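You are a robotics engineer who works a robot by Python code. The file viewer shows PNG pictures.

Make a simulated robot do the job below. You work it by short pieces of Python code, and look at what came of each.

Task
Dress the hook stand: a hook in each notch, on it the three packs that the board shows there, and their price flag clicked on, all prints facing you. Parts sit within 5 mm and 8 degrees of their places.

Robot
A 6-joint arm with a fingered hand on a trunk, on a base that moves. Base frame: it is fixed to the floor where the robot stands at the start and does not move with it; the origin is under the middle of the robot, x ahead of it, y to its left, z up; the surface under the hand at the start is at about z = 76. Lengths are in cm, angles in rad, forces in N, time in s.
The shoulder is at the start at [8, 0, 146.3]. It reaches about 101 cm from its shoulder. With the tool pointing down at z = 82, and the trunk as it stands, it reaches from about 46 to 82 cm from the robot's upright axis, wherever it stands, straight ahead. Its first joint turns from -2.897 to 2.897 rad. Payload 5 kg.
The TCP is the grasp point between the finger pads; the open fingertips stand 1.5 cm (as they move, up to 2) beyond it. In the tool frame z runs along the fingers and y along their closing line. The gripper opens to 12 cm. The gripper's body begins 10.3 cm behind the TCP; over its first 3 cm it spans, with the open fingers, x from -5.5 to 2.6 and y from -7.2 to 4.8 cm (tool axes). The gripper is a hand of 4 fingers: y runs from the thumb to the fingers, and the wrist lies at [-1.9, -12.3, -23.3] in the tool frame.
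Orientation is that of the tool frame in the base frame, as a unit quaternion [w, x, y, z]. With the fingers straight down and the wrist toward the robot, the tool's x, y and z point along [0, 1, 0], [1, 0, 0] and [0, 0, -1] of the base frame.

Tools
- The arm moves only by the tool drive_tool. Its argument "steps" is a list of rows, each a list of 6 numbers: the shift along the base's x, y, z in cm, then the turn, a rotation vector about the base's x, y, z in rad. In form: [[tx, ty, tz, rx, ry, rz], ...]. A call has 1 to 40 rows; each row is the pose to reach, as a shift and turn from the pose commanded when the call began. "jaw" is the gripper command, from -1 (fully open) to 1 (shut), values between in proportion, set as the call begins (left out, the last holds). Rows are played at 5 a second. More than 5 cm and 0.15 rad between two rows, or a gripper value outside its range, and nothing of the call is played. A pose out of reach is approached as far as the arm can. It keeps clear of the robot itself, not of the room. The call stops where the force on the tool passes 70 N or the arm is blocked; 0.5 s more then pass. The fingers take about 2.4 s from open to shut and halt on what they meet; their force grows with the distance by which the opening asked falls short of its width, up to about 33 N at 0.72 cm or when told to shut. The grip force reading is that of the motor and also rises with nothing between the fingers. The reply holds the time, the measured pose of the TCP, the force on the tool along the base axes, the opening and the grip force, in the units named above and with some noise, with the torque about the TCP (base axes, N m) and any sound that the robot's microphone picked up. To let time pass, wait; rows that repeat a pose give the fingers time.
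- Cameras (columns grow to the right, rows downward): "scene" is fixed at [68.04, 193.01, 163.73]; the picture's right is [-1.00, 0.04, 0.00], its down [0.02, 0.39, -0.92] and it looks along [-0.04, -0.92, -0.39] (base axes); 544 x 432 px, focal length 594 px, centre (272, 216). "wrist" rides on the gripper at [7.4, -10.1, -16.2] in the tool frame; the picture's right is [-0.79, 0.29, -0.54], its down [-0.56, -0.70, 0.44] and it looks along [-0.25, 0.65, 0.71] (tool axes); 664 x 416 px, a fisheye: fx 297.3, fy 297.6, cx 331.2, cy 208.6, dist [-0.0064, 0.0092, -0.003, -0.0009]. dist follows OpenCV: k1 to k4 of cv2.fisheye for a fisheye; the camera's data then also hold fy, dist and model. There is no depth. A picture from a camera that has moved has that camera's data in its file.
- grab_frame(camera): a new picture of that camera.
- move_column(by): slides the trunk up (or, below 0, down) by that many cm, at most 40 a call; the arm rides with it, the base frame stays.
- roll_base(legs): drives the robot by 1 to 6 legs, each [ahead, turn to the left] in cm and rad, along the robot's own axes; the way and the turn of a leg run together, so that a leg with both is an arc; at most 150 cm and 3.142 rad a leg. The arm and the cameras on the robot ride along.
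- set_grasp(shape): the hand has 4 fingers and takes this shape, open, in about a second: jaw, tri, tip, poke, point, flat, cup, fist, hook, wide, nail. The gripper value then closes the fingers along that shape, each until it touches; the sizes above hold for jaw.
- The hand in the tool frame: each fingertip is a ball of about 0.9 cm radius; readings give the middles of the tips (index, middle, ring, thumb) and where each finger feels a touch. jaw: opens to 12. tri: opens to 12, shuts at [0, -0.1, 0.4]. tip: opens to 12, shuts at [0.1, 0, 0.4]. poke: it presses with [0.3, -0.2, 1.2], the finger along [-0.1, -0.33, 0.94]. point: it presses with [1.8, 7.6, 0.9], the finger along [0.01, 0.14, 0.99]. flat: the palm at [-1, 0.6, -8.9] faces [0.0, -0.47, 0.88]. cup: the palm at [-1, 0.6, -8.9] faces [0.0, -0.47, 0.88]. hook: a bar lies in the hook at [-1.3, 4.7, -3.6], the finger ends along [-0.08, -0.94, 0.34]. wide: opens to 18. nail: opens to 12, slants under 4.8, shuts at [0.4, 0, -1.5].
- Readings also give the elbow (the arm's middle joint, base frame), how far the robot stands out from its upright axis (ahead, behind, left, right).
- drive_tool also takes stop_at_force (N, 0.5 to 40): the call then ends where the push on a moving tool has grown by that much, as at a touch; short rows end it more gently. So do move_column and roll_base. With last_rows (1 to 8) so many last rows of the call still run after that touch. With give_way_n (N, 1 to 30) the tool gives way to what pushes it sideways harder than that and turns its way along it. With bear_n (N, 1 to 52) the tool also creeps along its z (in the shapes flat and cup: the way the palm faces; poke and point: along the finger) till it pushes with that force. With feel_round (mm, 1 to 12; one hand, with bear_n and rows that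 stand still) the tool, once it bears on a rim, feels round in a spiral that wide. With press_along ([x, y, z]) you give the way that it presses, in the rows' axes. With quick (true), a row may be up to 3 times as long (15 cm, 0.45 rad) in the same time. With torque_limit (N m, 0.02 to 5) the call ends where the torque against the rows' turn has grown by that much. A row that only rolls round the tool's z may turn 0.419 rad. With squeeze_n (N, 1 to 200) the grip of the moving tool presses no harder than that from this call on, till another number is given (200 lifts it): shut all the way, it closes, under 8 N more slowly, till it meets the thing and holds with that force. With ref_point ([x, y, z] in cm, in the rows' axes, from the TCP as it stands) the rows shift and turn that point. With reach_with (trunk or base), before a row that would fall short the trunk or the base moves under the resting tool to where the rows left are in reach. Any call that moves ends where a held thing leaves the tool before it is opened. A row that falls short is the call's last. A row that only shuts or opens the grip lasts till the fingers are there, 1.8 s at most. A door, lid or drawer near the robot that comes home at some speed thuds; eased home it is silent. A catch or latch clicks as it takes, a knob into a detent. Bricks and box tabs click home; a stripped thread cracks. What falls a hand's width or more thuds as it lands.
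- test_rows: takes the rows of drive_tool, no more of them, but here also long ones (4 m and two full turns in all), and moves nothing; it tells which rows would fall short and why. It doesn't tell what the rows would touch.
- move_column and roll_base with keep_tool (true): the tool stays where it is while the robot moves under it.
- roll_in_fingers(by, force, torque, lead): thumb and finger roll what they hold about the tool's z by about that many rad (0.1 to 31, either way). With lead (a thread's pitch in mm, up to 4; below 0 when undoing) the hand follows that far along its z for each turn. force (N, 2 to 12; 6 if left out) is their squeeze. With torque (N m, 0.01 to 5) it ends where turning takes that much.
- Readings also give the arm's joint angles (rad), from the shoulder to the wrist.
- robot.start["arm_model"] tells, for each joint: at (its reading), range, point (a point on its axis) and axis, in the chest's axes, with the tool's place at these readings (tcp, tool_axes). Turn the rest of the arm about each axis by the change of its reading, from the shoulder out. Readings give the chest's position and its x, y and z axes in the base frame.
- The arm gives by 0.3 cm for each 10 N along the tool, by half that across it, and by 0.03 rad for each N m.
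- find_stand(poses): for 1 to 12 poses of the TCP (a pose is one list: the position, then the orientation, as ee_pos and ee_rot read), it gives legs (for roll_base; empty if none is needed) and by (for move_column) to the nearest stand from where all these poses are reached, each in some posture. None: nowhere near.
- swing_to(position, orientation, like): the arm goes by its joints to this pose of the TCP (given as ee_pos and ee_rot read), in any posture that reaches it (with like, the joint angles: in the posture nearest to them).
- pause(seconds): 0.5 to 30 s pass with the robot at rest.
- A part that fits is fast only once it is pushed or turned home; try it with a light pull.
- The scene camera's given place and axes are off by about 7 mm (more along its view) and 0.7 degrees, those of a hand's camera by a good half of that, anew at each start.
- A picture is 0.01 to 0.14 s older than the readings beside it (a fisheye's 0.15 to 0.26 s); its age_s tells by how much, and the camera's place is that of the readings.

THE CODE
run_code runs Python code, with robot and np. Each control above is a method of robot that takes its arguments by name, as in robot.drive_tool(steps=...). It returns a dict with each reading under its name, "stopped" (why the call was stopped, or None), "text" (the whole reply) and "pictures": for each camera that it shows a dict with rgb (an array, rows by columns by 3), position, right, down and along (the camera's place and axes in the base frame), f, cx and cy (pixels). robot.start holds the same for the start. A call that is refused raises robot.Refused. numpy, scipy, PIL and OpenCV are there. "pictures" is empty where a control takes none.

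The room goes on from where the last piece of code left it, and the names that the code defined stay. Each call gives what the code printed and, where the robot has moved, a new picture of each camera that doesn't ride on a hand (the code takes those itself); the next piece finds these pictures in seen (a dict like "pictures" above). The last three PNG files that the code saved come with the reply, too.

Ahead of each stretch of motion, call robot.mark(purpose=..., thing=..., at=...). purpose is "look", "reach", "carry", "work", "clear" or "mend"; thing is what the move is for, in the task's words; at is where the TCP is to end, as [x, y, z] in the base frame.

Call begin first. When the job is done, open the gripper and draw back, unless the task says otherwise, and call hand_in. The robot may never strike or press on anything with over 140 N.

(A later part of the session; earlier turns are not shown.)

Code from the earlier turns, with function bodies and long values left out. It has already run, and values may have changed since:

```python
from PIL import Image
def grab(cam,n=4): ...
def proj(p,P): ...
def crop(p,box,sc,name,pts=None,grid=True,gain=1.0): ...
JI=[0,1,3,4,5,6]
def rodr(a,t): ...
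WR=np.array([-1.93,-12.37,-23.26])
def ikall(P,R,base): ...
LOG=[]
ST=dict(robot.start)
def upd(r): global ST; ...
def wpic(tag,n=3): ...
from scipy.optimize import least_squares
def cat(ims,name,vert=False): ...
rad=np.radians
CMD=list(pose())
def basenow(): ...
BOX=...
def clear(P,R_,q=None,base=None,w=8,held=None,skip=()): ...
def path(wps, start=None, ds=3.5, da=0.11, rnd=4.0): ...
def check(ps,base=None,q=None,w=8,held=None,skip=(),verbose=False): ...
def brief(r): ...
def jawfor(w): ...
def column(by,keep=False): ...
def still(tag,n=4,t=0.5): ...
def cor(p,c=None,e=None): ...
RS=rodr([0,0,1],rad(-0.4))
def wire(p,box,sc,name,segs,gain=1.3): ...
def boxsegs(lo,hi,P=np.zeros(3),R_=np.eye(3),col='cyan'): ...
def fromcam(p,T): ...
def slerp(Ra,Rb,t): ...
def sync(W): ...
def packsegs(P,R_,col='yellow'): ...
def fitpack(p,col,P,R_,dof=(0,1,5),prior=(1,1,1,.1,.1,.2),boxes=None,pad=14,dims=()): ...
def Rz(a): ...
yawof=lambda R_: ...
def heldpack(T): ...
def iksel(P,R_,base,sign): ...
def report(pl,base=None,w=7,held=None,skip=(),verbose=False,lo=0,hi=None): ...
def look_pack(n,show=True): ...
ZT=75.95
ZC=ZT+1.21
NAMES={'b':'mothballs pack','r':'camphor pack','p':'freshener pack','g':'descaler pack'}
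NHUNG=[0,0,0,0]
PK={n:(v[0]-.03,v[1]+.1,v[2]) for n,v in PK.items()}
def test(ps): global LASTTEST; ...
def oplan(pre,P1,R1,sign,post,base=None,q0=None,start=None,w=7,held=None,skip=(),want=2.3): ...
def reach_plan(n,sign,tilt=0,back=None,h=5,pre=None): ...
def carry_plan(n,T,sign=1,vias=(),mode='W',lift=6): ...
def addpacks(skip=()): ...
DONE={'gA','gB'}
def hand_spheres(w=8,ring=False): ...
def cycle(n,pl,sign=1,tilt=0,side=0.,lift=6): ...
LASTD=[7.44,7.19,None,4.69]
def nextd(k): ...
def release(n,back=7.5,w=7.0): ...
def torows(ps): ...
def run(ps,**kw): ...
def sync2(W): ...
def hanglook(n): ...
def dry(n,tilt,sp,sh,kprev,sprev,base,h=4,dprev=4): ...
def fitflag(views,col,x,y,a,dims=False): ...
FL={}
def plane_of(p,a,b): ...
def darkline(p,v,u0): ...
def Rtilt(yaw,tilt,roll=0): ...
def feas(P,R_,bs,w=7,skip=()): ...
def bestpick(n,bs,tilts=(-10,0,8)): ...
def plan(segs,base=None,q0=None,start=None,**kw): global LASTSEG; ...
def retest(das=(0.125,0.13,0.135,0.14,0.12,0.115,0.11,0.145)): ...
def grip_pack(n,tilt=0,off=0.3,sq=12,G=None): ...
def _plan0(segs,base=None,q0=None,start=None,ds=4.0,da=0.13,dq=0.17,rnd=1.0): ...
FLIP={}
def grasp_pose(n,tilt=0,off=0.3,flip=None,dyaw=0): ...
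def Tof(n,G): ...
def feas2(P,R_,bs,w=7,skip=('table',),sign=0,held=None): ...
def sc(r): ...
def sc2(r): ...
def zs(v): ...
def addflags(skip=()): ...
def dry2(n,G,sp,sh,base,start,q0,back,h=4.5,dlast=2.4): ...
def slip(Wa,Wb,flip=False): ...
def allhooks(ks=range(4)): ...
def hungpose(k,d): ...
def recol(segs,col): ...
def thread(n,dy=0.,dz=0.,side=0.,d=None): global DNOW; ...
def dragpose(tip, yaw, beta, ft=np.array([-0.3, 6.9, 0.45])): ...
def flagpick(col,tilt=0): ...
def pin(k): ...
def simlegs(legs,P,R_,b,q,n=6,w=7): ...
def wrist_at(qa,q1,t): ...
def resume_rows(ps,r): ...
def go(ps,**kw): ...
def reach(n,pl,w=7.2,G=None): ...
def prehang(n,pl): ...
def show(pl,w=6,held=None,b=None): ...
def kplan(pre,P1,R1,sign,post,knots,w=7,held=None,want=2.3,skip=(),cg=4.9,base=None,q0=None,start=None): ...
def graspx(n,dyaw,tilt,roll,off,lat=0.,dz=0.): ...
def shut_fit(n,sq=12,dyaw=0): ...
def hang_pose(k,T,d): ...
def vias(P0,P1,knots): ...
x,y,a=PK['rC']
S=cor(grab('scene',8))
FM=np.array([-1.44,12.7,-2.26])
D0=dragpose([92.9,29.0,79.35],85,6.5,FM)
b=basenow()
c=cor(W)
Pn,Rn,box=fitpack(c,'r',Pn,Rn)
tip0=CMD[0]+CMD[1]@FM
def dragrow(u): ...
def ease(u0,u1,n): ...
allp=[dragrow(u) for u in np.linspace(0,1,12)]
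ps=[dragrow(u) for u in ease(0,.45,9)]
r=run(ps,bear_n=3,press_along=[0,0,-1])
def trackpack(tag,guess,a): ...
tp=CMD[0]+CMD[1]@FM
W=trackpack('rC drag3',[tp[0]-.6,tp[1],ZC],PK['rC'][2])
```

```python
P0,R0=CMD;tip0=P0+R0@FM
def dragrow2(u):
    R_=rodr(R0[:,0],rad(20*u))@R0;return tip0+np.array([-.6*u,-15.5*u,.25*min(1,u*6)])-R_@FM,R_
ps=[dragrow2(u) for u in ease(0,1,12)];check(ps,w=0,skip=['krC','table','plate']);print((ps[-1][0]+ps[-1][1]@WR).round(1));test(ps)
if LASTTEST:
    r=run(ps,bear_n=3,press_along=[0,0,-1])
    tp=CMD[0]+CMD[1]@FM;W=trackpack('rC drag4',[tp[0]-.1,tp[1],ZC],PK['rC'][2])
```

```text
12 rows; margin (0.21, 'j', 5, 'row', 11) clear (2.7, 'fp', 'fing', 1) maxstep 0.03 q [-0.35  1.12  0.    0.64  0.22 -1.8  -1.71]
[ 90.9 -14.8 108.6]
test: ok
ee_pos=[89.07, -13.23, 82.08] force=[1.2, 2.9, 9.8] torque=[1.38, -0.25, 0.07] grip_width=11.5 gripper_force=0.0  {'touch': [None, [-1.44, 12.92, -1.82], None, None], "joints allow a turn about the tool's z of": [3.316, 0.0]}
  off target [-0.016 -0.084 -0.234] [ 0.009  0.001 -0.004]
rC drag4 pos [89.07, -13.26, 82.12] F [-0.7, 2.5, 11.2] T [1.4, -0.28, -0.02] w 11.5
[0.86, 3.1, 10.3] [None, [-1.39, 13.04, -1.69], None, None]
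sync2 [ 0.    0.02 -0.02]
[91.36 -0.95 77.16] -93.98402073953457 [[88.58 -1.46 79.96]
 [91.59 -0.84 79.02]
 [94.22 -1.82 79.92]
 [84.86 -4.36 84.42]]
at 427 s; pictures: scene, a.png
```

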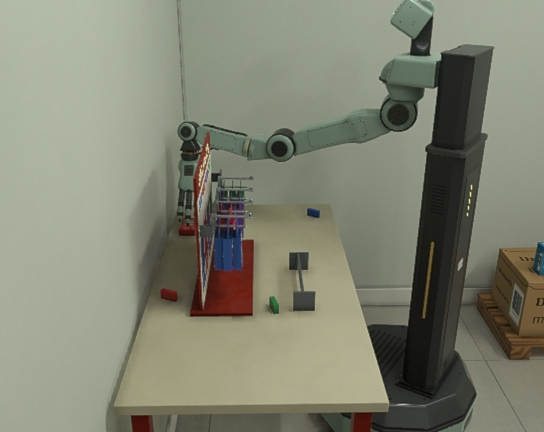

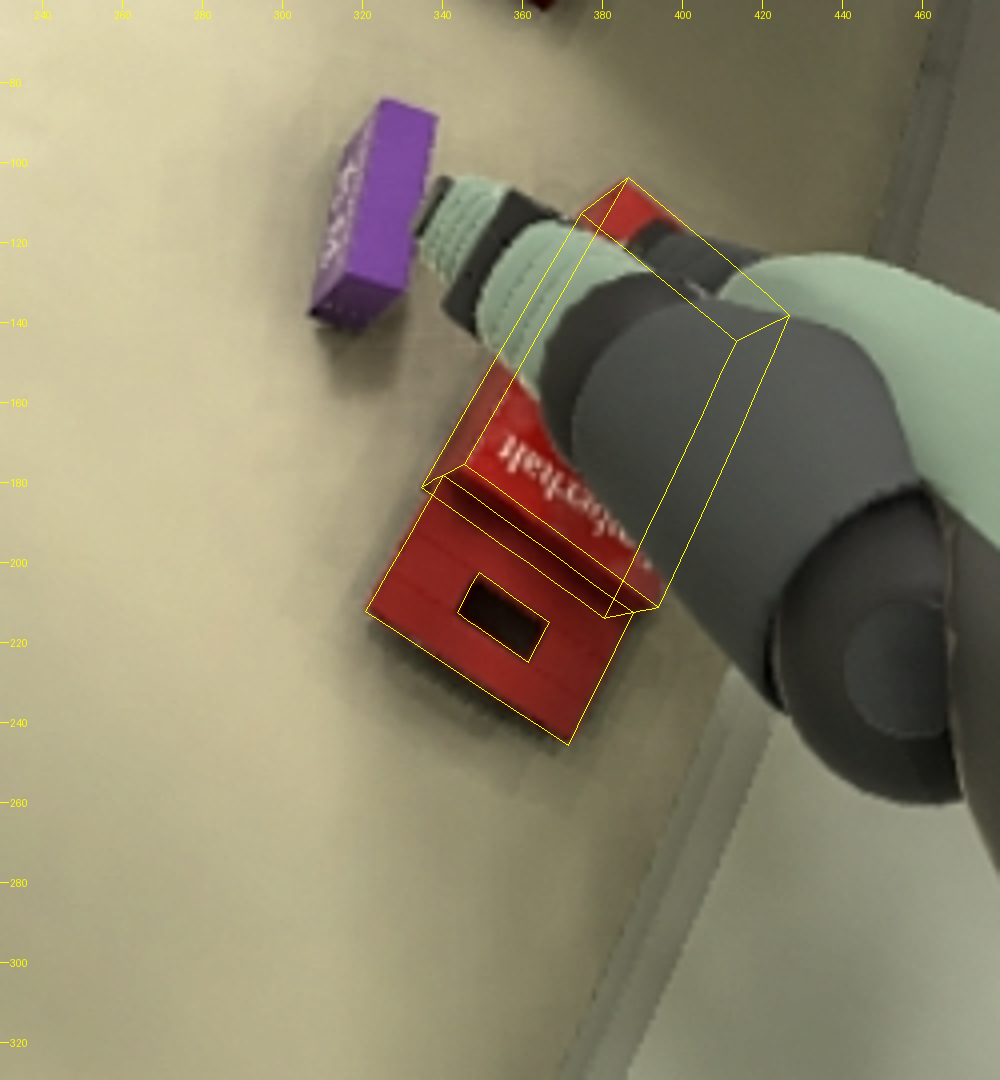

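```python
FLIP['rC']=True;G=graspx('rC',0,3,-2,.3,0,0.02);robot.mark(purpose='reach',thing=NAMES['r'],at=G[0].tolist())
r=column(7);r=upd(robot.set_grasp(shape='tri'));brief(r)
W=wpic('rC free',4);sync(W);W=look_pack('rC') if False else W
c=cor(W);x,y,a=PK['rC'];Pn,Rn,box=fitpack(c,'r',[x,y,ZC],Rz(rad(a)));print(Pn.round(2),yawof(Rn));wire(c,box,4,'a.png',packsegs(Pn,Rn),gain=1.5)
addpacks(['rC']);b=basenow();G=graspx('rC',0,3,-2,.3,0,0.02);print(clear(*G,iksel(*G,b,-1),b,6.8)[:4])
pre=G[0]+[-.3,0,4];P0,R0=CMD
ps=path([(.5*(P0+pre)+[-2,0,.5],slerp(R0,G[1],.5)),(pre,G[1])],da=.13);check(ps,w=7,verbose=True);print([clear(*p_,w=12)[0] for p_ in ps[:6]]);test(ps)
```

```text
ee_pos=[88.96, -13.47, 88.41] force=[-0.5, -0.5, 0.3] torque=[0.03, 0.01, -0.01] grip_width=11.5 gripper_force=0.0  
  chest [14.6, 9.1, 126.79]
ee_pos=[88.95, -13.44, 88.61] force=[-0.7, -0.7, -0.1] torque=[0.02, 0.02, 0.03] grip_width=11.62 gripper_force=0.2  
sync [-0.11 -0.24 -0.6 ] [-0.042  0.014 -0.002]
[91.   -2.9  77.16] -94.2477493523543
[(0.5, 'table', 'tip'), (1.0, 'wall', 'fing'), (1.1, 'fp', 'thumb'), (1.9, 'board', 'cam')]
0 [ 88.9 -13.   88.2] [-0.35  1.09  0.    0.68  0.2  -1.79 -1.64] (3.5, 'wall', 'palm')
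1 [ 88.8 -12.   87.8] [-0.35  1.04  0.    0.79  0.24 -1.79 -1.52] (3.3, 'wall', 'palm')
2 [ 88.6 -11.1  87.4] [-0.35  0.98  0.    0.88  0.27 -1.78 -1.39] (3.1, 'wall', 'palm')
3 [ 88.5 -10.2  86.9] [-0.35  0.93  0.    0.97  0.3  -1.76 -1.27] (3.1, 'wall', 'palm')
4 [88.4 -9.2 86.5] [-0.35  0.88  0.    1.06  0.31 -1.74 -1.15] (3.1, 'wall', 'palm')
5 [88.3 -8.3 86.1] [-0.35  0.83  0.    1.14  0.32 -1.71 -1.02] (3.3, 'wall', 'palm')
6 [88.3 -7.4 85.6] [-0.35  0.78  0.    1.21  0.32 -1.67 -0.9 ] (3.4, 'wall', 'palm')
7 [88.6 -6.4 85. ] [-0.36  0.74  0.    1.27  0.31 -1.62 -0.78] (3.4, 'wall', 'palm')
8 [89.1 -5.5 84.5] [-0.38  0.7   0.    1.31  0.29 -1.57 -0.65] (2.9, 'wall', 'fing')
9 [89.6 -4.6 83.9] [-0.39  0.67  0.    1.34  0.26 -1.51 -0.53] (2.4, 'wall', 'fing')
10 [90.  -3.6 83.3] [-0.41  0.63  0.    1.38  0.23 -1.45 -0.4 ] (2.0, 'wall', 'fing')
11 [90.5 -2.7 82.7] [-0.44  0.6   0.    1.4   0.18 -1.39 -0.26] (1.7, 'wall', 'fing')
12 [91.  -1.8 82.1] [-0.46  0.57  0.    1.42  0.12 -1.34 -0.12] (1.4, 'wall', 'fing')
13 [91.2 -1.3 81.8] [-0.48  0.56  0.    1.43  0.09 -1.31 -0.05] (1.2, 'wall', 'fing')
14 rows; margin (0.22, 'j', 5, 'row', 1) clear (1.2, 'wall', 'fing', 13) maxstep 0.14 q [-0.48  0.56  0.    1.43  0.09 -1.31 -0.05]
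[(3.5, 'wall', 'palm'), (3.3, 'wall', 'palm'), (3.1, 'wall', 'palm'), (3.1, 'wall', 'palm'), (3.1, 'wall', 'palm'), (3.3, 'wall', 'palm')]
test: ok
at 430 s; pictures: scene, a.png
```

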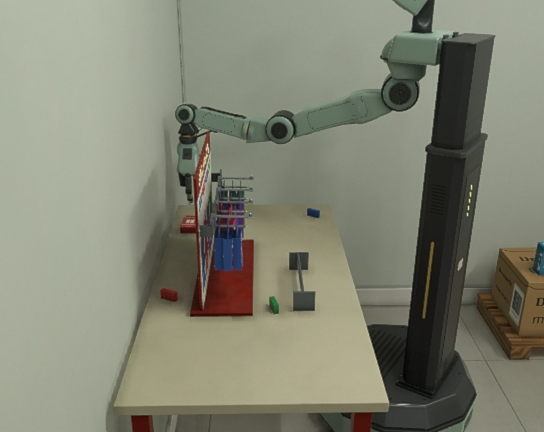

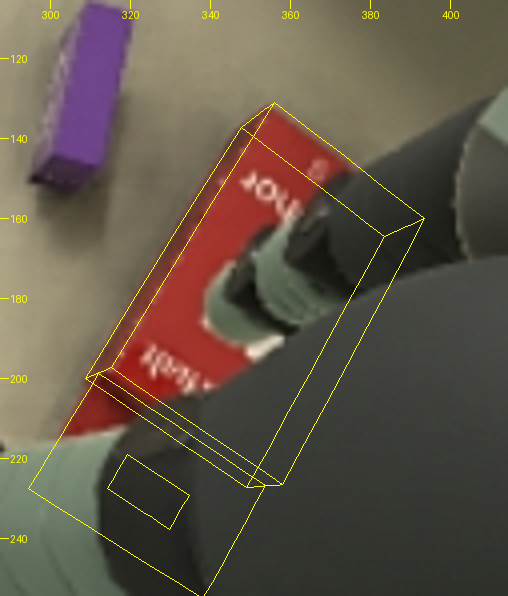

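```python
W=wpic('rC free2',5);sync(W);c=cor(W);Pn,Rn,box=fitpack(c,'r',Pn,Rn);print(Pn.round(2),yawof(Rn));wire(c,box,4,'a.png',packsegs(Pn,Rn),gain=1.5)
PK['rC']=(Pn[0],Pn[1],yawof(Rn));G=graspx('rC',0,3,-1,.3,0,0.02);print(clear(*G,iksel(*G,b,-1),b,6.8)[:4])
pre=G[0]+[-.1,0,4];P0,R0=CMD
ps=path([(.5*(P0+pre)+[-1.2,0,.5],slerp(R0,G[1],.5)),(pre,G[1])],da=.13);check(ps,w=7);test(ps)
```

```text
sync [0. 0. 0.] [0. 0. 0.]
[90.98 -3.   77.16] -94.25730355522688
[(0.5, 'table', 'tip'), (0.7, 'fp', 'thumb'), (1.3, 'wall', 'fing'), (3.8, 'board', 'cam')]
14 rows; margin (0.22, 'j', 5, 'row', 0) clear (1.3, 'wall', 'fing', 13) maxstep 0.14 q [-0.44  0.57  0.    1.41  0.11 -1.33 -0.07]
test: ok
at 430 s; pictures: scene, a.png
```

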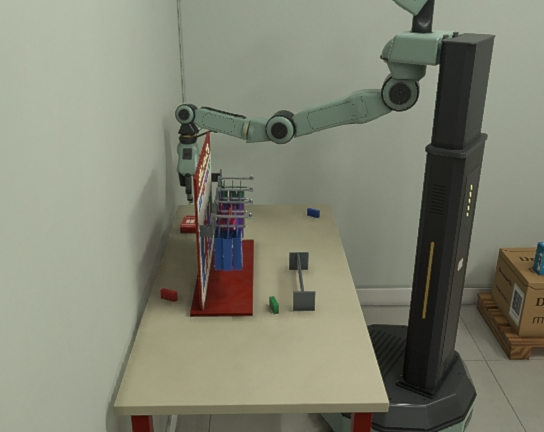

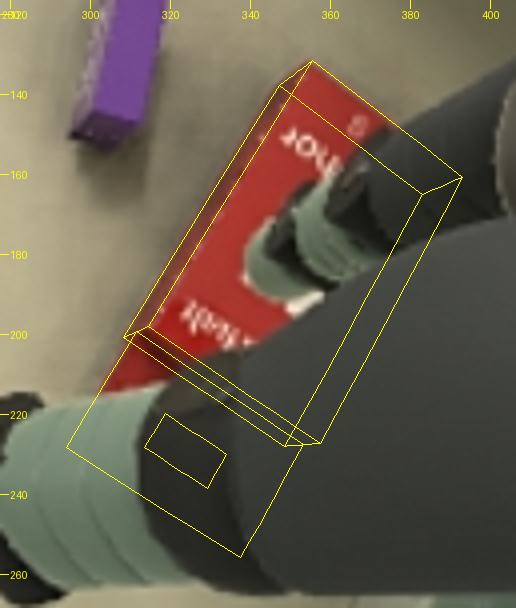

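```python
robot.mark(purpose='reach',thing=NAMES['r'],at=G[0].tolist());go(ps,jaw=jawfor(6.7));W=look_pack('rC')
G=graspx('rC',0,3,-1,.3,0.05,0.04);x,y,a=PK['rC'];tips=np.array(ST['fingertips'])[[0,1,3]]
print((((G[0]+tips@G[1].T)-[x,y,ZT])@Rz(rad(a))).round(2).tolist(),clear(*G,w=6.7)[:4],(G[0]+tips@G[1].T).round(2))
P_,R_,d_,data=fitflag([W],'p',*FL['p'])
```

```text
ee_pos=[91.17, -3.2, 81.92] force=[0.1, 0.2, -0.2] torque=[0.01, -0.02, -0.01] grip_width=6.66 gripper_force=0.1  {"joints allow a turn about the tool's z of": [1.745, -1.396]}
  err [0.11 0.14 0.12] [-0.006  0.005  0.002]
rC above pos [91.17, -3.18, 81.9] F [0.3, -0.3, -0.6] T [-0.03, 0.01, 0.01] w 6.66
sync [ 0.19 -0.01  0.19] [-0.007  0.005  0.002]
rC [ 90.98  -3.   -94.26] -> [ 91.25  -3.24 -94.12]
[[-0.84, 4.38, 1.56], [1.43, 4.5, 1.49], [0.3, -4.03, 1.41]] [(0.5, 'table', 'tip'), (1.0, 'wall', 'fing'), (1.1, 'fp', 'thumb'), (4.0, 'board', 'cam')] [[95.68 -2.72 77.51]
 [95.64 -5.   77.44]
 [87.21 -3.26 77.36]]
p [83.99 -1.02 77.29] -166.6 [0.6  2.37 1.34]
at 433 s; pictures: scene, a.png
```

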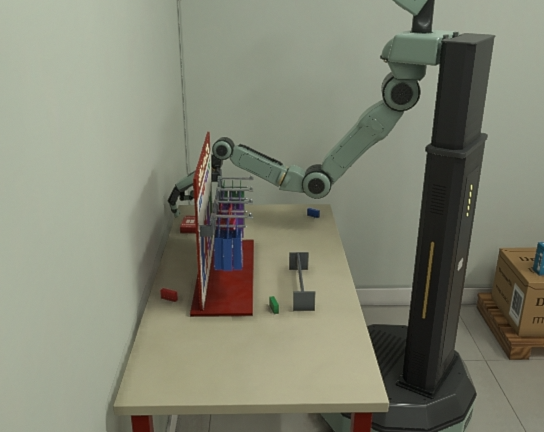

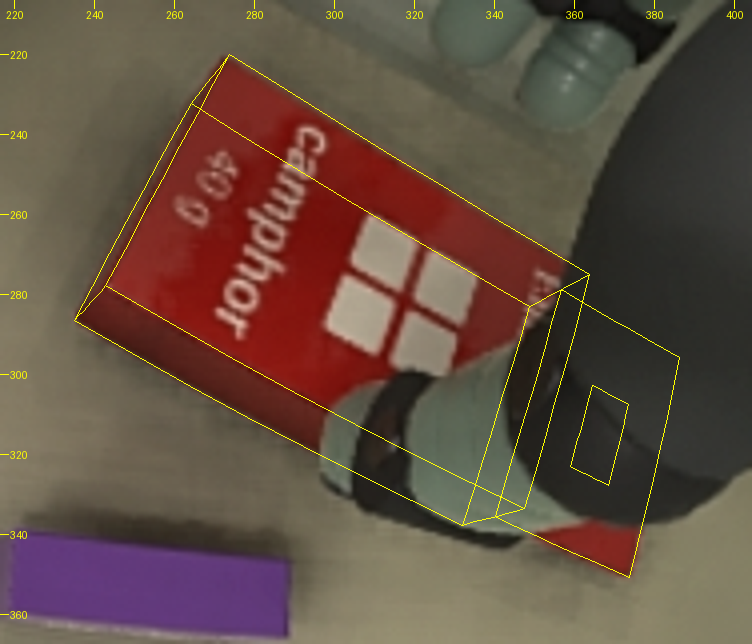

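```python
n='rC';k=1;G=graspx('rC',0,3,-1,.3,-.1,0.04)
r=run(path([G],ds=1.5),stop_at_force=3.5)
if not r['stopped']:
    T,PC=shut_fit(n);Wa=LOG[-1];H=hang_pose(k,T,[-2.6,0,0]);Pe=H[0]-[2.2,0,0];P0,R0=CMD;b=basenow();C_={}
    for up in (5,10):
        bz=(*b[:3],b[3]+up);Pl=P0+[0,0,up];q=iksel(P0,R0,b,-1);print(up,[q_[JI].round(2) for q_ in ikall(*H,bz)],[q_[JI].round(2) for q_ in ikall(*hang_pose(k,T,[2.2,0,0]),bz)])
        pl=kplan([],Pe,H[1],-1,[('L',*H)],[(.1,(80,-3,Pl[2])),(.2,(69,2,Pl[2])),(.32,(62.5,14,Pl[2]+.5)),(.55,(61.5,28,88)),(.8,(63,35,91))],6,heldpack(T),cg=4.2,base=bz,q0=q,start=(Pl,R0))
        report(pl,bz,6,heldpack(T),hi=-1);C_[up]=(pl,bz)
    for up in C_: show(C_[up][0],6,heldpack(T),C_[up][1])
```

```text
ee_pos=[91.19, -3.52, 77.66] force=[-0.4, -0.4, -0.7] torque=[0.02, 0.02, -0.01] grip_width=6.66 gripper_force=0.0  {"joints allow a turn about the tool's z of": [1.745, -1.222]}
  err [-0.15  0.06 -0.16] [ 0.    -0.005 -0.001]
ee_pos=[91.21, -3.51, 77.68] force=[-0.1, 0.4, -0.1] torque=[0.01, -0.02, -0.01] grip_width=5.39 gripper_force=12.1  {'mean force': [0.06, -0.14, 0.21], 'touch': [[1.14, 2.79, 0.44], [-1.03, 2.91, 0.33], None, [0.07, -2.91, 0.44]], "joints allow a turn about the tool's z of": [1.745, -1.222]}
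  err [-0.13  0.07 -0.14] [ 0.    -0.005 -0.001]
rC shut pos [91.21, -3.51, 77.68] F [-0.5, 0.0, 0.7] T [0.0, -0.01, 0.02] w 5.19
sync [-0.16 -0.01 -0.15] [ 0.001 -0.003  0.001]
pack [91.26 -3.16 77.16] -93.3
5 [array([-1.34, -0.18,  2.  ,  2.94,  0.3 ,  1.8 ]), array([-1.34, -0.18,  2.  , -0.2 , -0.3 , -1.34])] [array([-1.24, -0.09,  1.92, -3.02,  0.3 ,  1.49]), array([-1.24, -0.09,  1.92,  0.12, -0.3 , -1.65])]
23 rows len 62 rot 2.2; margin (0.25, 'j', 3, 'row', 10) clear (1.6, 'packs4', 'fing', 8) col 4.1 q [-1.34 -0.18  2.   -0.21 -0.3  -1.32]
10 [array([-1.34, -0.19,  1.87,  2.76,  0.15,  1.99]), array([-1.34, -0.19,  1.87, -0.38, -0.15, -1.15])] [array([-1.24, -0.09,  1.78, -2.9 ,  0.15,  1.37]), array([-1.24, -0.09,  1.78,  0.24, -0.15, -1.77])]
24 rows len 64 rot 2.2; margin (0.35, 'j', 3, 'row', 10) clear (1.5, 'arm2', 'held', 22) col 4.2 q [-1.34 -0.19  1.87 -0.41 -0.16 -1.12]
0 [90.  -3.5 82.7] [-0.44  0.49  1.41  0.11 -1.21 -0.11] 30.5 (2.8, 'fp', 'tip')
1 [87.1 -3.4 82.9] [-0.44  0.37  1.58  0.1  -1.18 -0.14] 26.7 (2.2, 'fp', 'held')
2 [83.6 -3.  83.3] [-0.45  0.25  1.74  0.08 -1.15 -0.17] 22.6 (2.2, 'fp', 'held')
3 [79.8 -2.3 83.6] [-0.46  0.13  1.89  0.06 -1.12 -0.21] 18.3 (3.1, 'fp', 'held')
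4 [76.1 -1.  83.9] [-0.48  0.02  2.01  0.05 -1.09 -0.24] 14.3 (5.0, 'table', 'held')
5 [72.8  1.  84.2] [-0.52 -0.08  2.11  0.03 -1.06 -0.27] 10.7 (5.1, 'table', 'held')
6 [69.9  3.5 84.5] [-0.58 -0.16  2.19  0.02 -1.03 -0.31] 7.7 (5.2, 'table', 'held')
7 [67.5  6.5 84.7] [-0.65 -0.23  2.25  0.   -1.01 -0.34] 5.6 (3.0, 'packs4', 'fing')
8 [65.6  9.9 85. ] [-0.74 -0.28  2.29 -0.01 -0.98 -0.37] 4.4 (1.6, 'packs4', 'fing')
9 [64.1 13.4 85.3] [-0.84 -0.31  2.31 -0.03 -0.95 -0.41] 4.1 (2.0, 'packs4', 'fing')
10 [63.1 17.  85.7] [-0.93 -0.33  2.31 -0.05 -0.92 -0.44] 4.4 (2.4, 'packs4', 'held')
11 [62.5 20.5 86.3] [-1.03 -0.33  2.31 -0.07 -0.88 -0.49] 5.1 (2.2, 'packs4', 'held')
12 [62.  23.9 87.3] [-1.11 -0.32  2.31 -0.09 -0.84 -0.54] 5.9 (2.7, 'packs4', 'held')
13 [61.6 27.  88.4] [-1.19 -0.31  2.3  -0.12 -0.79 -0.59] 6.7 (2.4, 'rack', 'held')
14 [61.4 29.6 89.6] [-1.26 -0.3   2.29 -0.14 -0.74 -0.65] 7.4 (3.2, 'rack', 'held')
15 [61.4 31.6 90.5] [-1.31 -0.29  2.26 -0.18 -0.68 -0.72] 7.9 (4.0, 'rack', 'held')
16 [61.9 32.9 91.1] [-1.34 -0.28  2.23 -0.21 -0.62 -0.8 ] 8.2 (4.8, 'rack', 'held')
17 [62.5 33.9 91.6] [-1.36 -0.27  2.2  -0.25 -0.55 -0.88] 8.5 (3.7, 'arm2', 'held')
18 [63.2 34.7 92.1] [-1.37 -0.26  2.16 -0.29 -0.48 -0.96] 8.6 (2.8, 'arm2', 'held')
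19 [63.9 35.7 92.4] [-1.38 -0.24  2.11 -0.33 -0.41 -1.04] 8.8 (2.6, 'arm2', 'held')
20 [64.6 36.7 92.7] [-1.38 -0.22  2.07 -0.34 -0.35 -1.13] 9.0 (2.6, 'arm2', 'held')
21 [65.8 37.3 92.9] [-1.37 -0.2   2.02 -0.3  -0.3  -1.24] 9.1 (1.9, 'arm2', 'held')
22 [67.  37.3 92.9] [-1.34 -0.18  2.   -0.21 -0.3  -1.32] 9.2 (1.1, 'arm2', 'held')
0 [89.8 -3.5 87.4] [-0.44  0.49  1.41  0.11 -1.2  -0.1 ] 30.3 (3.0, 'wall', 'fing')
1 [86.5 -3.2 86.7] [-0.45  0.36  1.57  0.08 -1.17 -0.13] 26.2 (5.1, 'rail', 'cam')
2 [82.8 -2.8 86.2] [-0.46  0.24  1.72  0.05 -1.14 -0.15] 21.9 (5.2, 'fp', 'held')
3 [79.  -2.  85.7] [-0.47  0.12  1.84  0.03 -1.1  -0.18] 17.7 (5.2, 'fp', 'held')
4 [75.4 -0.7 85.4] [-0.5   0.01  1.94  0.   -1.07 -0.2 ] 13.8 (6.5, 'table', 'held')
5 [72.1  1.2 85.2] [-0.54 -0.09  2.03 -0.02 -1.04 -0.22] 10.3 (6.1, 'table', 'held')
6 [69.2  3.7 85.1] [-0.61 -0.17  2.1  -0.05 -1.   -0.25] 7.4 (5.6, 'packs4', 'fing')
7 [66.9  6.7 85.3] [-0.69 -0.24  2.15 -0.07 -0.97 -0.27] 5.5 (2.9, 'packs4', 'fing')
8 [65.1 10.  85.6] [-0.78 -0.29  2.19 -0.1  -0.94 -0.3 ] 4.4 (1.7, 'packs4', 'fing')
9 [63.7 13.4 86. ] [-0.88 -0.32  2.21 -0.13 -0.9  -0.32] 4.2 (2.2, 'packs4', 'fing')
10 [62.9 16.8 86.5] [-0.98 -0.33  2.22 -0.16 -0.86 -0.35] 4.6 (2.8, 'packs4', 'held')
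11 [62.5 20.1 87. ] [-1.07 -0.34  2.21 -0.19 -0.82 -0.38] 5.3 (2.3, 'packs4', 'held')
12 [62.  23.3 87.6] [-1.15 -0.33  2.2  -0.23 -0.77 -0.42] 6.1 (2.7, 'packs4', 'held')
13 [61.5 26.3 88.2] [-1.23 -0.33  2.18 -0.27 -0.72 -0.45] 6.9 (2.4, 'rack', 'held')
14 [61.1 29.  88.8] [-1.3  -0.32  2.16 -0.31 -0.67 -0.49] 7.5 (2.4, 'rack', 'held')
15 [60.7 31.4 89.5] [-1.36 -0.32  2.14 -0.36 -0.61 -0.54] 8.1 (2.9, 'rack', 'held')
16 [60.6 33.4 90.4] [-1.4  -0.31  2.11 -0.41 -0.54 -0.58] 8.5 (3.6, 'rack', 'held')
17 [60.7 35.1 91.2] [-1.43 -0.3   2.08 -0.46 -0.47 -0.63] 8.8 (4.5, 'rack', 'held')
18 [61.3 36.3 91.9] [-1.44 -0.28  2.04 -0.52 -0.4  -0.69] 9.0 (4.3, 'arm2', 'held')
19 [62.2 37.  92.4] [-1.44 -0.26  2.   -0.58 -0.32 -0.74] 9.1 (4.0, 'arm2', 'held')
20 [63.5 37.3 92.7] [-1.42 -0.24  1.95 -0.63 -0.25 -0.8 ] 9.0 (3.5, 'arm2', 'held')
21 [64.9 37.4 92.8] [-1.39 -0.22  1.9  -0.61 -0.19 -0.9 ] 9.0 (2.5, 'arm2', 'held')
22 [66.3 37.3 92.9] [-1.35 -0.2   1.88 -0.49 -0.16 -1.04] 9.1 (1.5, 'arm2', 'held')
23 [67.  37.3 92.9] [-1.34 -0.19  1.87 -0.41 -0.16 -1.12] 9.1 (1.1, 'arm2', 'held')
at 437 s; pictures: scene, a.png
```

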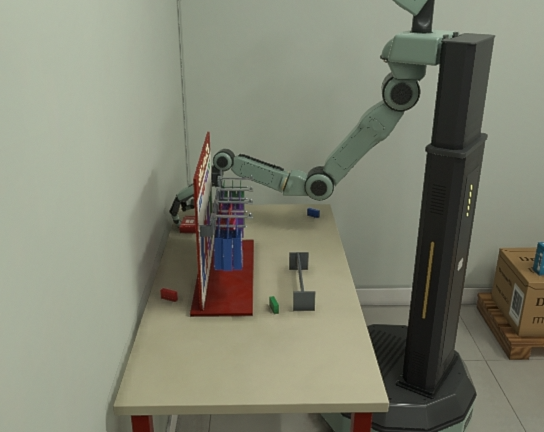

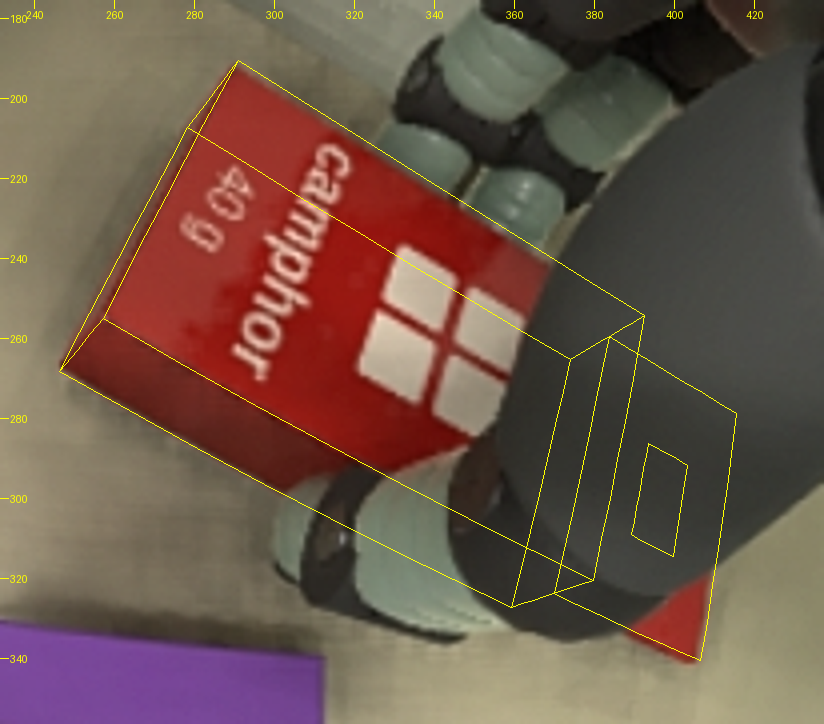

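```python
robot.mark(purpose='carry',thing=NAMES['r'],at=H[0].tolist());r=column(5.3);pl=C_[5][0];test(pl[0])
if LASTTEST:
    Wb=prehang(n,pl);s_=slip(Wa,Wb,True);c=cor(Wb)
    segs=packsegs(*fromcam(c,PC))+recol(packsegs(*hungpose(1,4.7)),'cyan')+recol(packsegs(*hungpose(2,2.3)),'lime')
    wire(c,(165,180,425,416),5,'a.png',segs,gain=1.5)
```

```text
ee_pos=[91.23, -3.63, 82.93] force=[-0.5, 0.0, -0.9] torque=[0.01, 0.02, -0.05] grip_width=5.19 gripper_force=12.0  {'touch': [[1.19, 2.78, 0.53], [-1.12, 2.76, 0.42], None, [0.12, -2.91, 0.39]]}
  chest [14.6, 9.21, 132.01]
test: ok
ee_pos=[67.01, 37.57, 92.97] force=[0.1, -0.1, 0.5] torque=[0.02, -0.01, 0.02] grip_width=5.19 gripper_force=12.4  {'touch': [[1.17, 2.8, 0.49], [-1.1, 2.76, 0.41], None, [0.14, -2.91, 0.31]], "joints allow a turn about the tool's z of": [0.0, -2.793]}
  err [0.06 0.24 0.06] [ 0.004 -0.003 -0.005]
[-1.347, -0.173, 0.0, 1.997, -0.262, -0.293, -1.274]
rC pre pos [66.97, 37.59, 92.98] F [-0.3, 0.7, -1.6] T [-0.02, 0.02, -0.02] w 5.19
sync2 [-0.    0.21  0.04]
hole - tip [-2.63  0.26  0.04]
print shift 0 0 corr 0.95
at 444 s; pictures: scene, a.png
```

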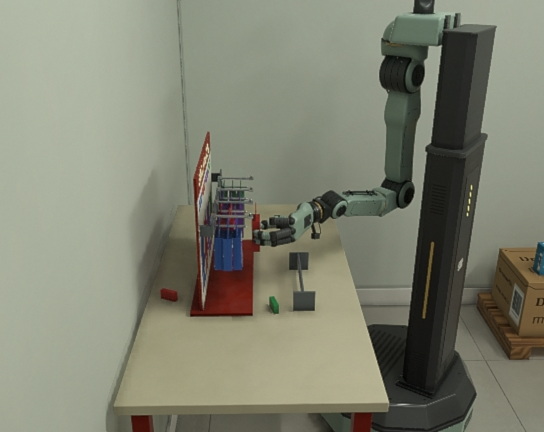

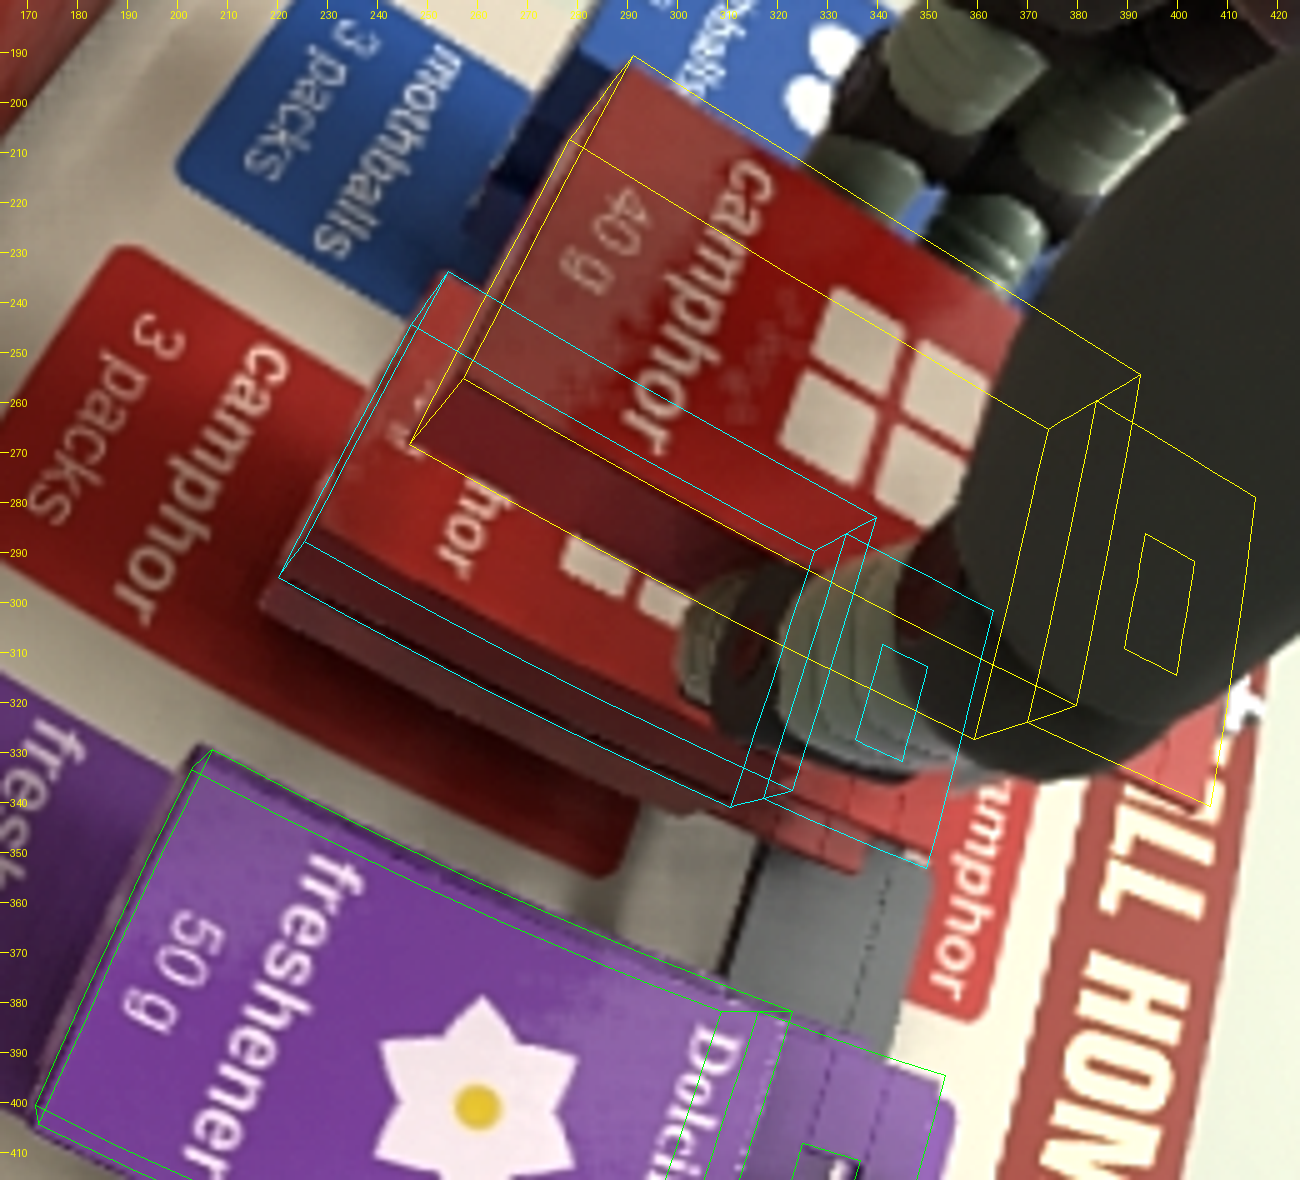

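```python
r=thread('rC',d=2.15,side=-0.1)
```

```text
6 rows; margin (0.58, 'j', 3, 'row', 0) clear (0.4, 'packs2', 'tip', 4) maxstep 0.14 q [-1.24 -0.09  0.    1.91  0.13 -0.28 -1.65]
ee_pos=[71.75, 37.02, 92.76] force=[0.0, -0.5, -0.9] torque=[0.0, 0.03, -0.03] grip_width=5.19 gripper_force=12.5  {'touch': [[1.1, 2.79, 0.56], [-1.09, 2.83, 0.42], None, [0.17, -2.8, 0.34]], "joints allow a turn about the tool's z of": [5.236, -2.793]}
  err [ 0.05 -0.17  0.15] [0.003 0.    0.005]
rC on pos [71.75, 37.03, 92.73] F [-0.4, 0.3, -0.4] T [0.03, 0.01, 0.03] w 5.19
[-0.29, 0.08, -0.82]
hole - tip [ 2.06 -0.47 -0.34]
at 447 s; pictures: scene, a.png
```

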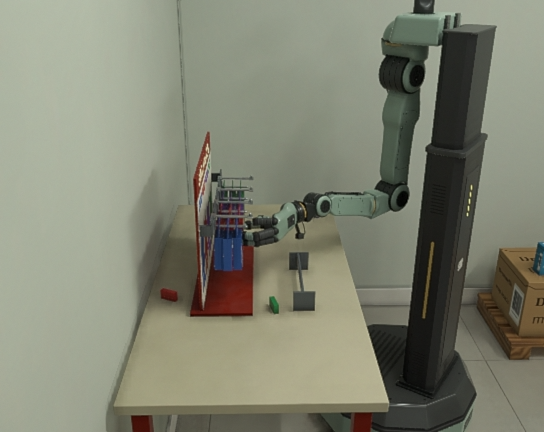

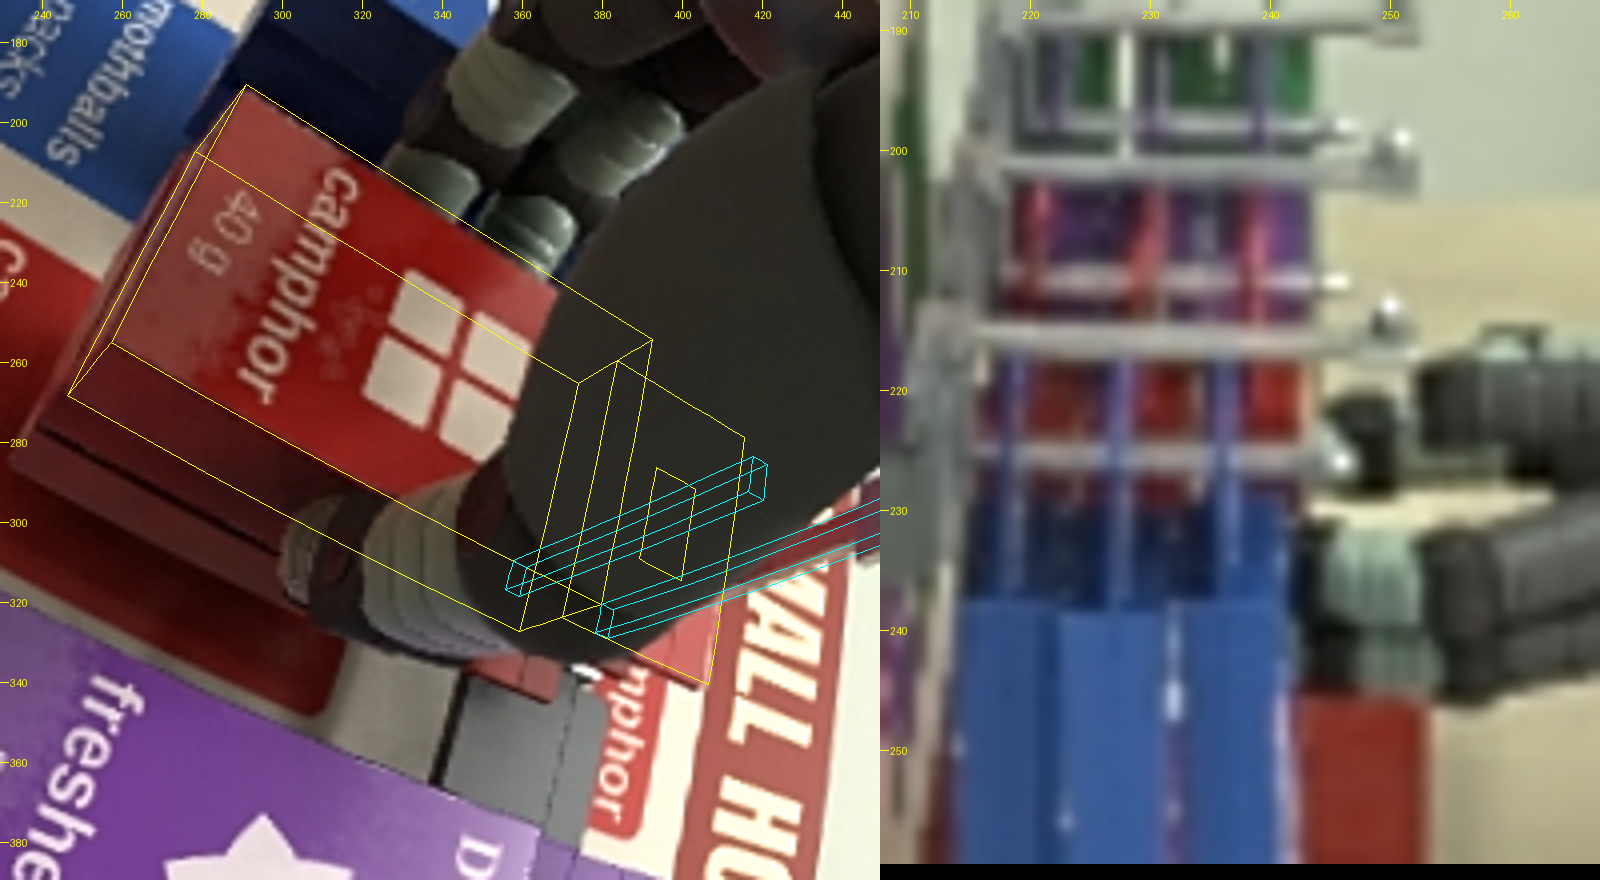

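```python
r=run([(CMD[0]+[0,.3,0],CMD[1])]);DONE.add('rC');B=release('rC',w=6.6,back=6.5);addpacks()
print(LASTD,NHUNG,list(BOX))
ims=[]
for tag,box in (('rC free2',(285,95,330,165)),('rC flat',None),('rC drag3',(215,200,280,310)),('rA above',(235,345,335,400)),('gC on',(200,150,250,200))):
    Wx=[l for l in LOG if l['tag']==tag][-1]
    if box: crop(cor(Wx),box,6,'a.png',gain=1.3,grid=False);ims.append(Image.open('a.png').convert('RGB'))
cat(ims,'a.png')
Wx=[l for l in LOG if l['tag']=='gA above'][-1];crop(cor(Wx),(45,15,105,75),10,'b.png',gain=1.6,grid=False);i1=Image.open('b.png').convert('RGB')
Wx=[l for l in LOG if l['tag']=='rC over'][-1];crop(cor(Wx),(328,88,388,148),10,'b.png',gain=2.2,grid=False);cat([i1,Image.open('b.png').convert('RGB')],'b.png')
```

```text
ee_pos=[71.76, 37.23, 92.61] force=[-0.8, 0.4, -0.7] torque=[0.0, 0.01, -0.01] grip_width=5.17 gripper_force=12.2  {'touch': [[1.17, 2.74, 0.54], [-1.26, 2.79, 0.43], None, [-0.06, -2.87, 0.4]], "joints allow a turn about the tool's z of": [5.236, -2.793]}
  err [ 0.06 -0.26  0.  ] [0.003 0.    0.005]
ee_pos=[71.74, 37.23, 92.63] force=[0.7, -1.2, -1.2] torque=[-0.03, 0.02, 0.02] grip_width=6.57 gripper_force=0.1  {'mean force': [0.06, 0.2, -0.35], "joints allow a turn about the tool's z of": [5.236, -2.793]}
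  err [ 0.04 -0.26  0.02] [0.003 0.    0.005]
None
[np.float64(2.2254907121462963), np.float64(2.1060562240882392), np.float64(2.2978878222010706), np.float64(2.1839212453045476)] [3, 3, 3, 3] ['table', 'board', 'rail', 'wall', 'rack', 'plate', 'arm1', 'prong1', 'arm2', 'prong2', 'arm3', 'prong3', 'arm4', 'prong4', 'packs4', 'tabs4', 'packs1', 'tabs1', 'packs2', 'tabs2', 'packs3', 'tabs3', 'fg', 'fp', 'fb', 'fr']
at 449 s; pictures: scene, a.png, b.png
```

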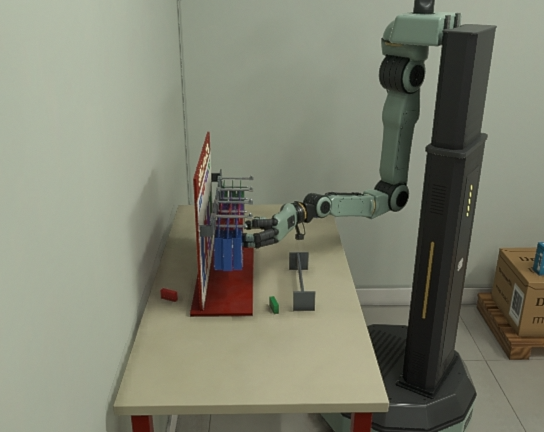

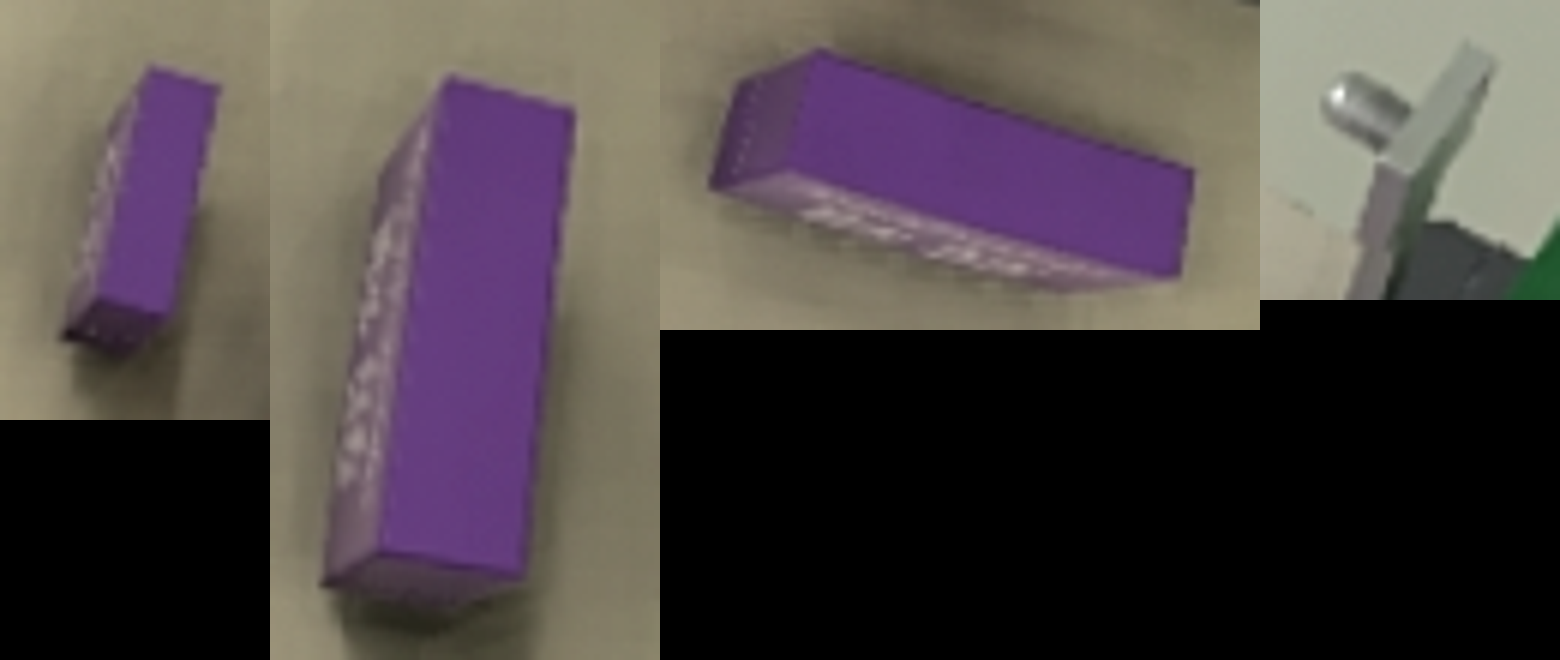

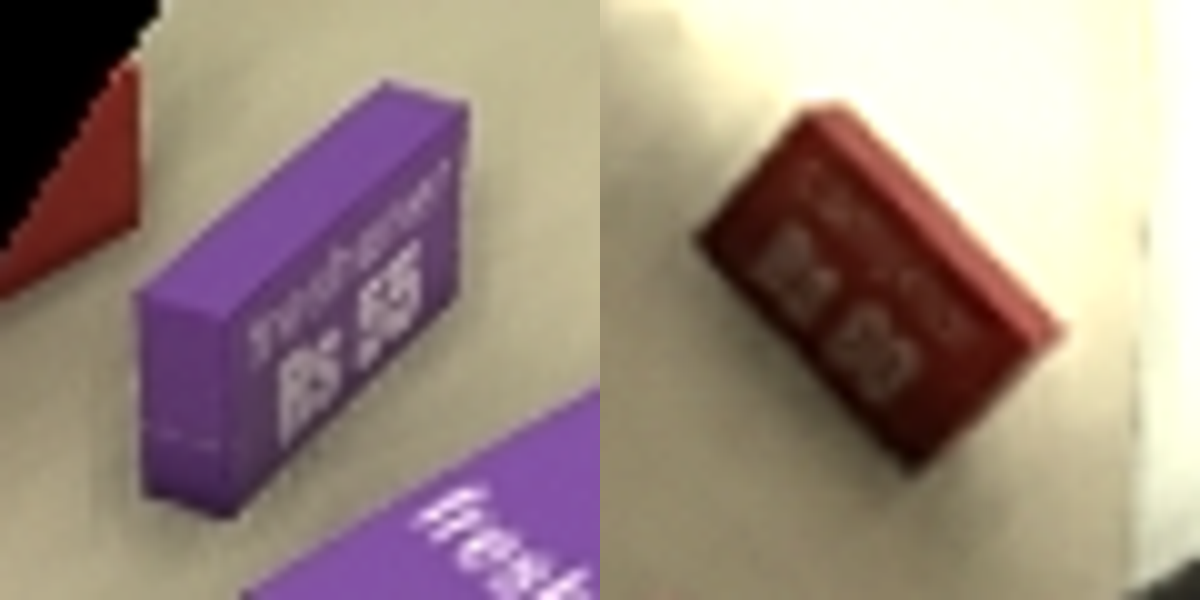

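```python
def tagpic(t,i=-1): return [l for l in LOG if l['tag']==t][i]
# flag frame: x = print normal, y = z cross x, z up
V_=[('rC drag3',(215,200),6,[((177,73),(1,-1,1)),((307,107),(-1,-1,1)),((257,577),(-1,1,1)),((111,549),(1,1,1)),((50,585),(1,1,-1)),((108,178),(1,-1,-1))]),
('rA above',(235,345),6,[((160,48),(-1,-1,1)),((536,170),(-1,1,1)),((520,279),(1,1,1)),((134,170),(1,-1,1)),((48,188),(1,-1,-1)),((82,82),(-1,-1,-1)),((406,293),(1,1,-1))]),
('gA above',(45,15),10,[((388,82),(-1,1,1)),((470,103),(1,1,1)),((232,315),(1,-1,1)),((135,292),(-1,-1,1)),((143,495),(-1,-1,-1)),((228,520),(1,-1,-1)),((461,298),(1,1,-1))])]
def res(v):
    o=[]
    for j,(t,o0,s,pts_) in enumerate(V_):
        c=cor(tagpic(t));P=np.array([v[4+3*j],v[5+3*j],ZT+v[2]+v[6+3*j]]);R_=Rz(v[3])
        o+=[(proj(c,np.array([P+R_@(np.array(sg)*v[:3]) for _,sg in pts_]))-(np.array([u for u,_ in pts_])/s+o0-.5)).ravel(),[v[6+3*j]*4,(v[4+3*j]-83.9)*2,(v[5+3*j]+.9)*2]]
    return np.concatenate(o)
o=least_squares(res,[.65,2.4,1.4,rad(194)]+[83.9,-.9,0]*3);print(o.x.round(3),np.degrees(o.x[3]),np.abs(o.fun).max())
ims=[]
for t,k in (('gC on',3),('gC pre',3),('pB pre',2),('rA pre',1),('rA pre',2),('bA pre',0),('bC pre',0),('rB pre',1),('pC pre',2)):
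    c=cor(tagpic(t));uv=proj(c,np.array([pin(k)+[0,0,.4]]))[0].astype(int)
    segs=boxsegs([-.7,-1,-.3],[.7,1,0],pin(k),RS)+[(pin(k),pin(k)+[0,0,.9],'red')]
    wire(c,(uv[0]-20,uv[1]-20,uv[0]+20,uv[1]+20),10,'a.png',segs,gain=1.1);ims.append(Image.open('a.png').convert('RGB'))
cat([cat(ims[i:i+3],None) for i in (0,3,6)],'a.png',vert=True)
```

```text
[ 0.703  2.391  1.422  3.43  83.829 -0.733  0.03  83.736 -0.854 -0.012 83.914 -0.934 -0.008] 196.50181517615042 1.2855076177597482
at 449 s; pictures: a.png
```

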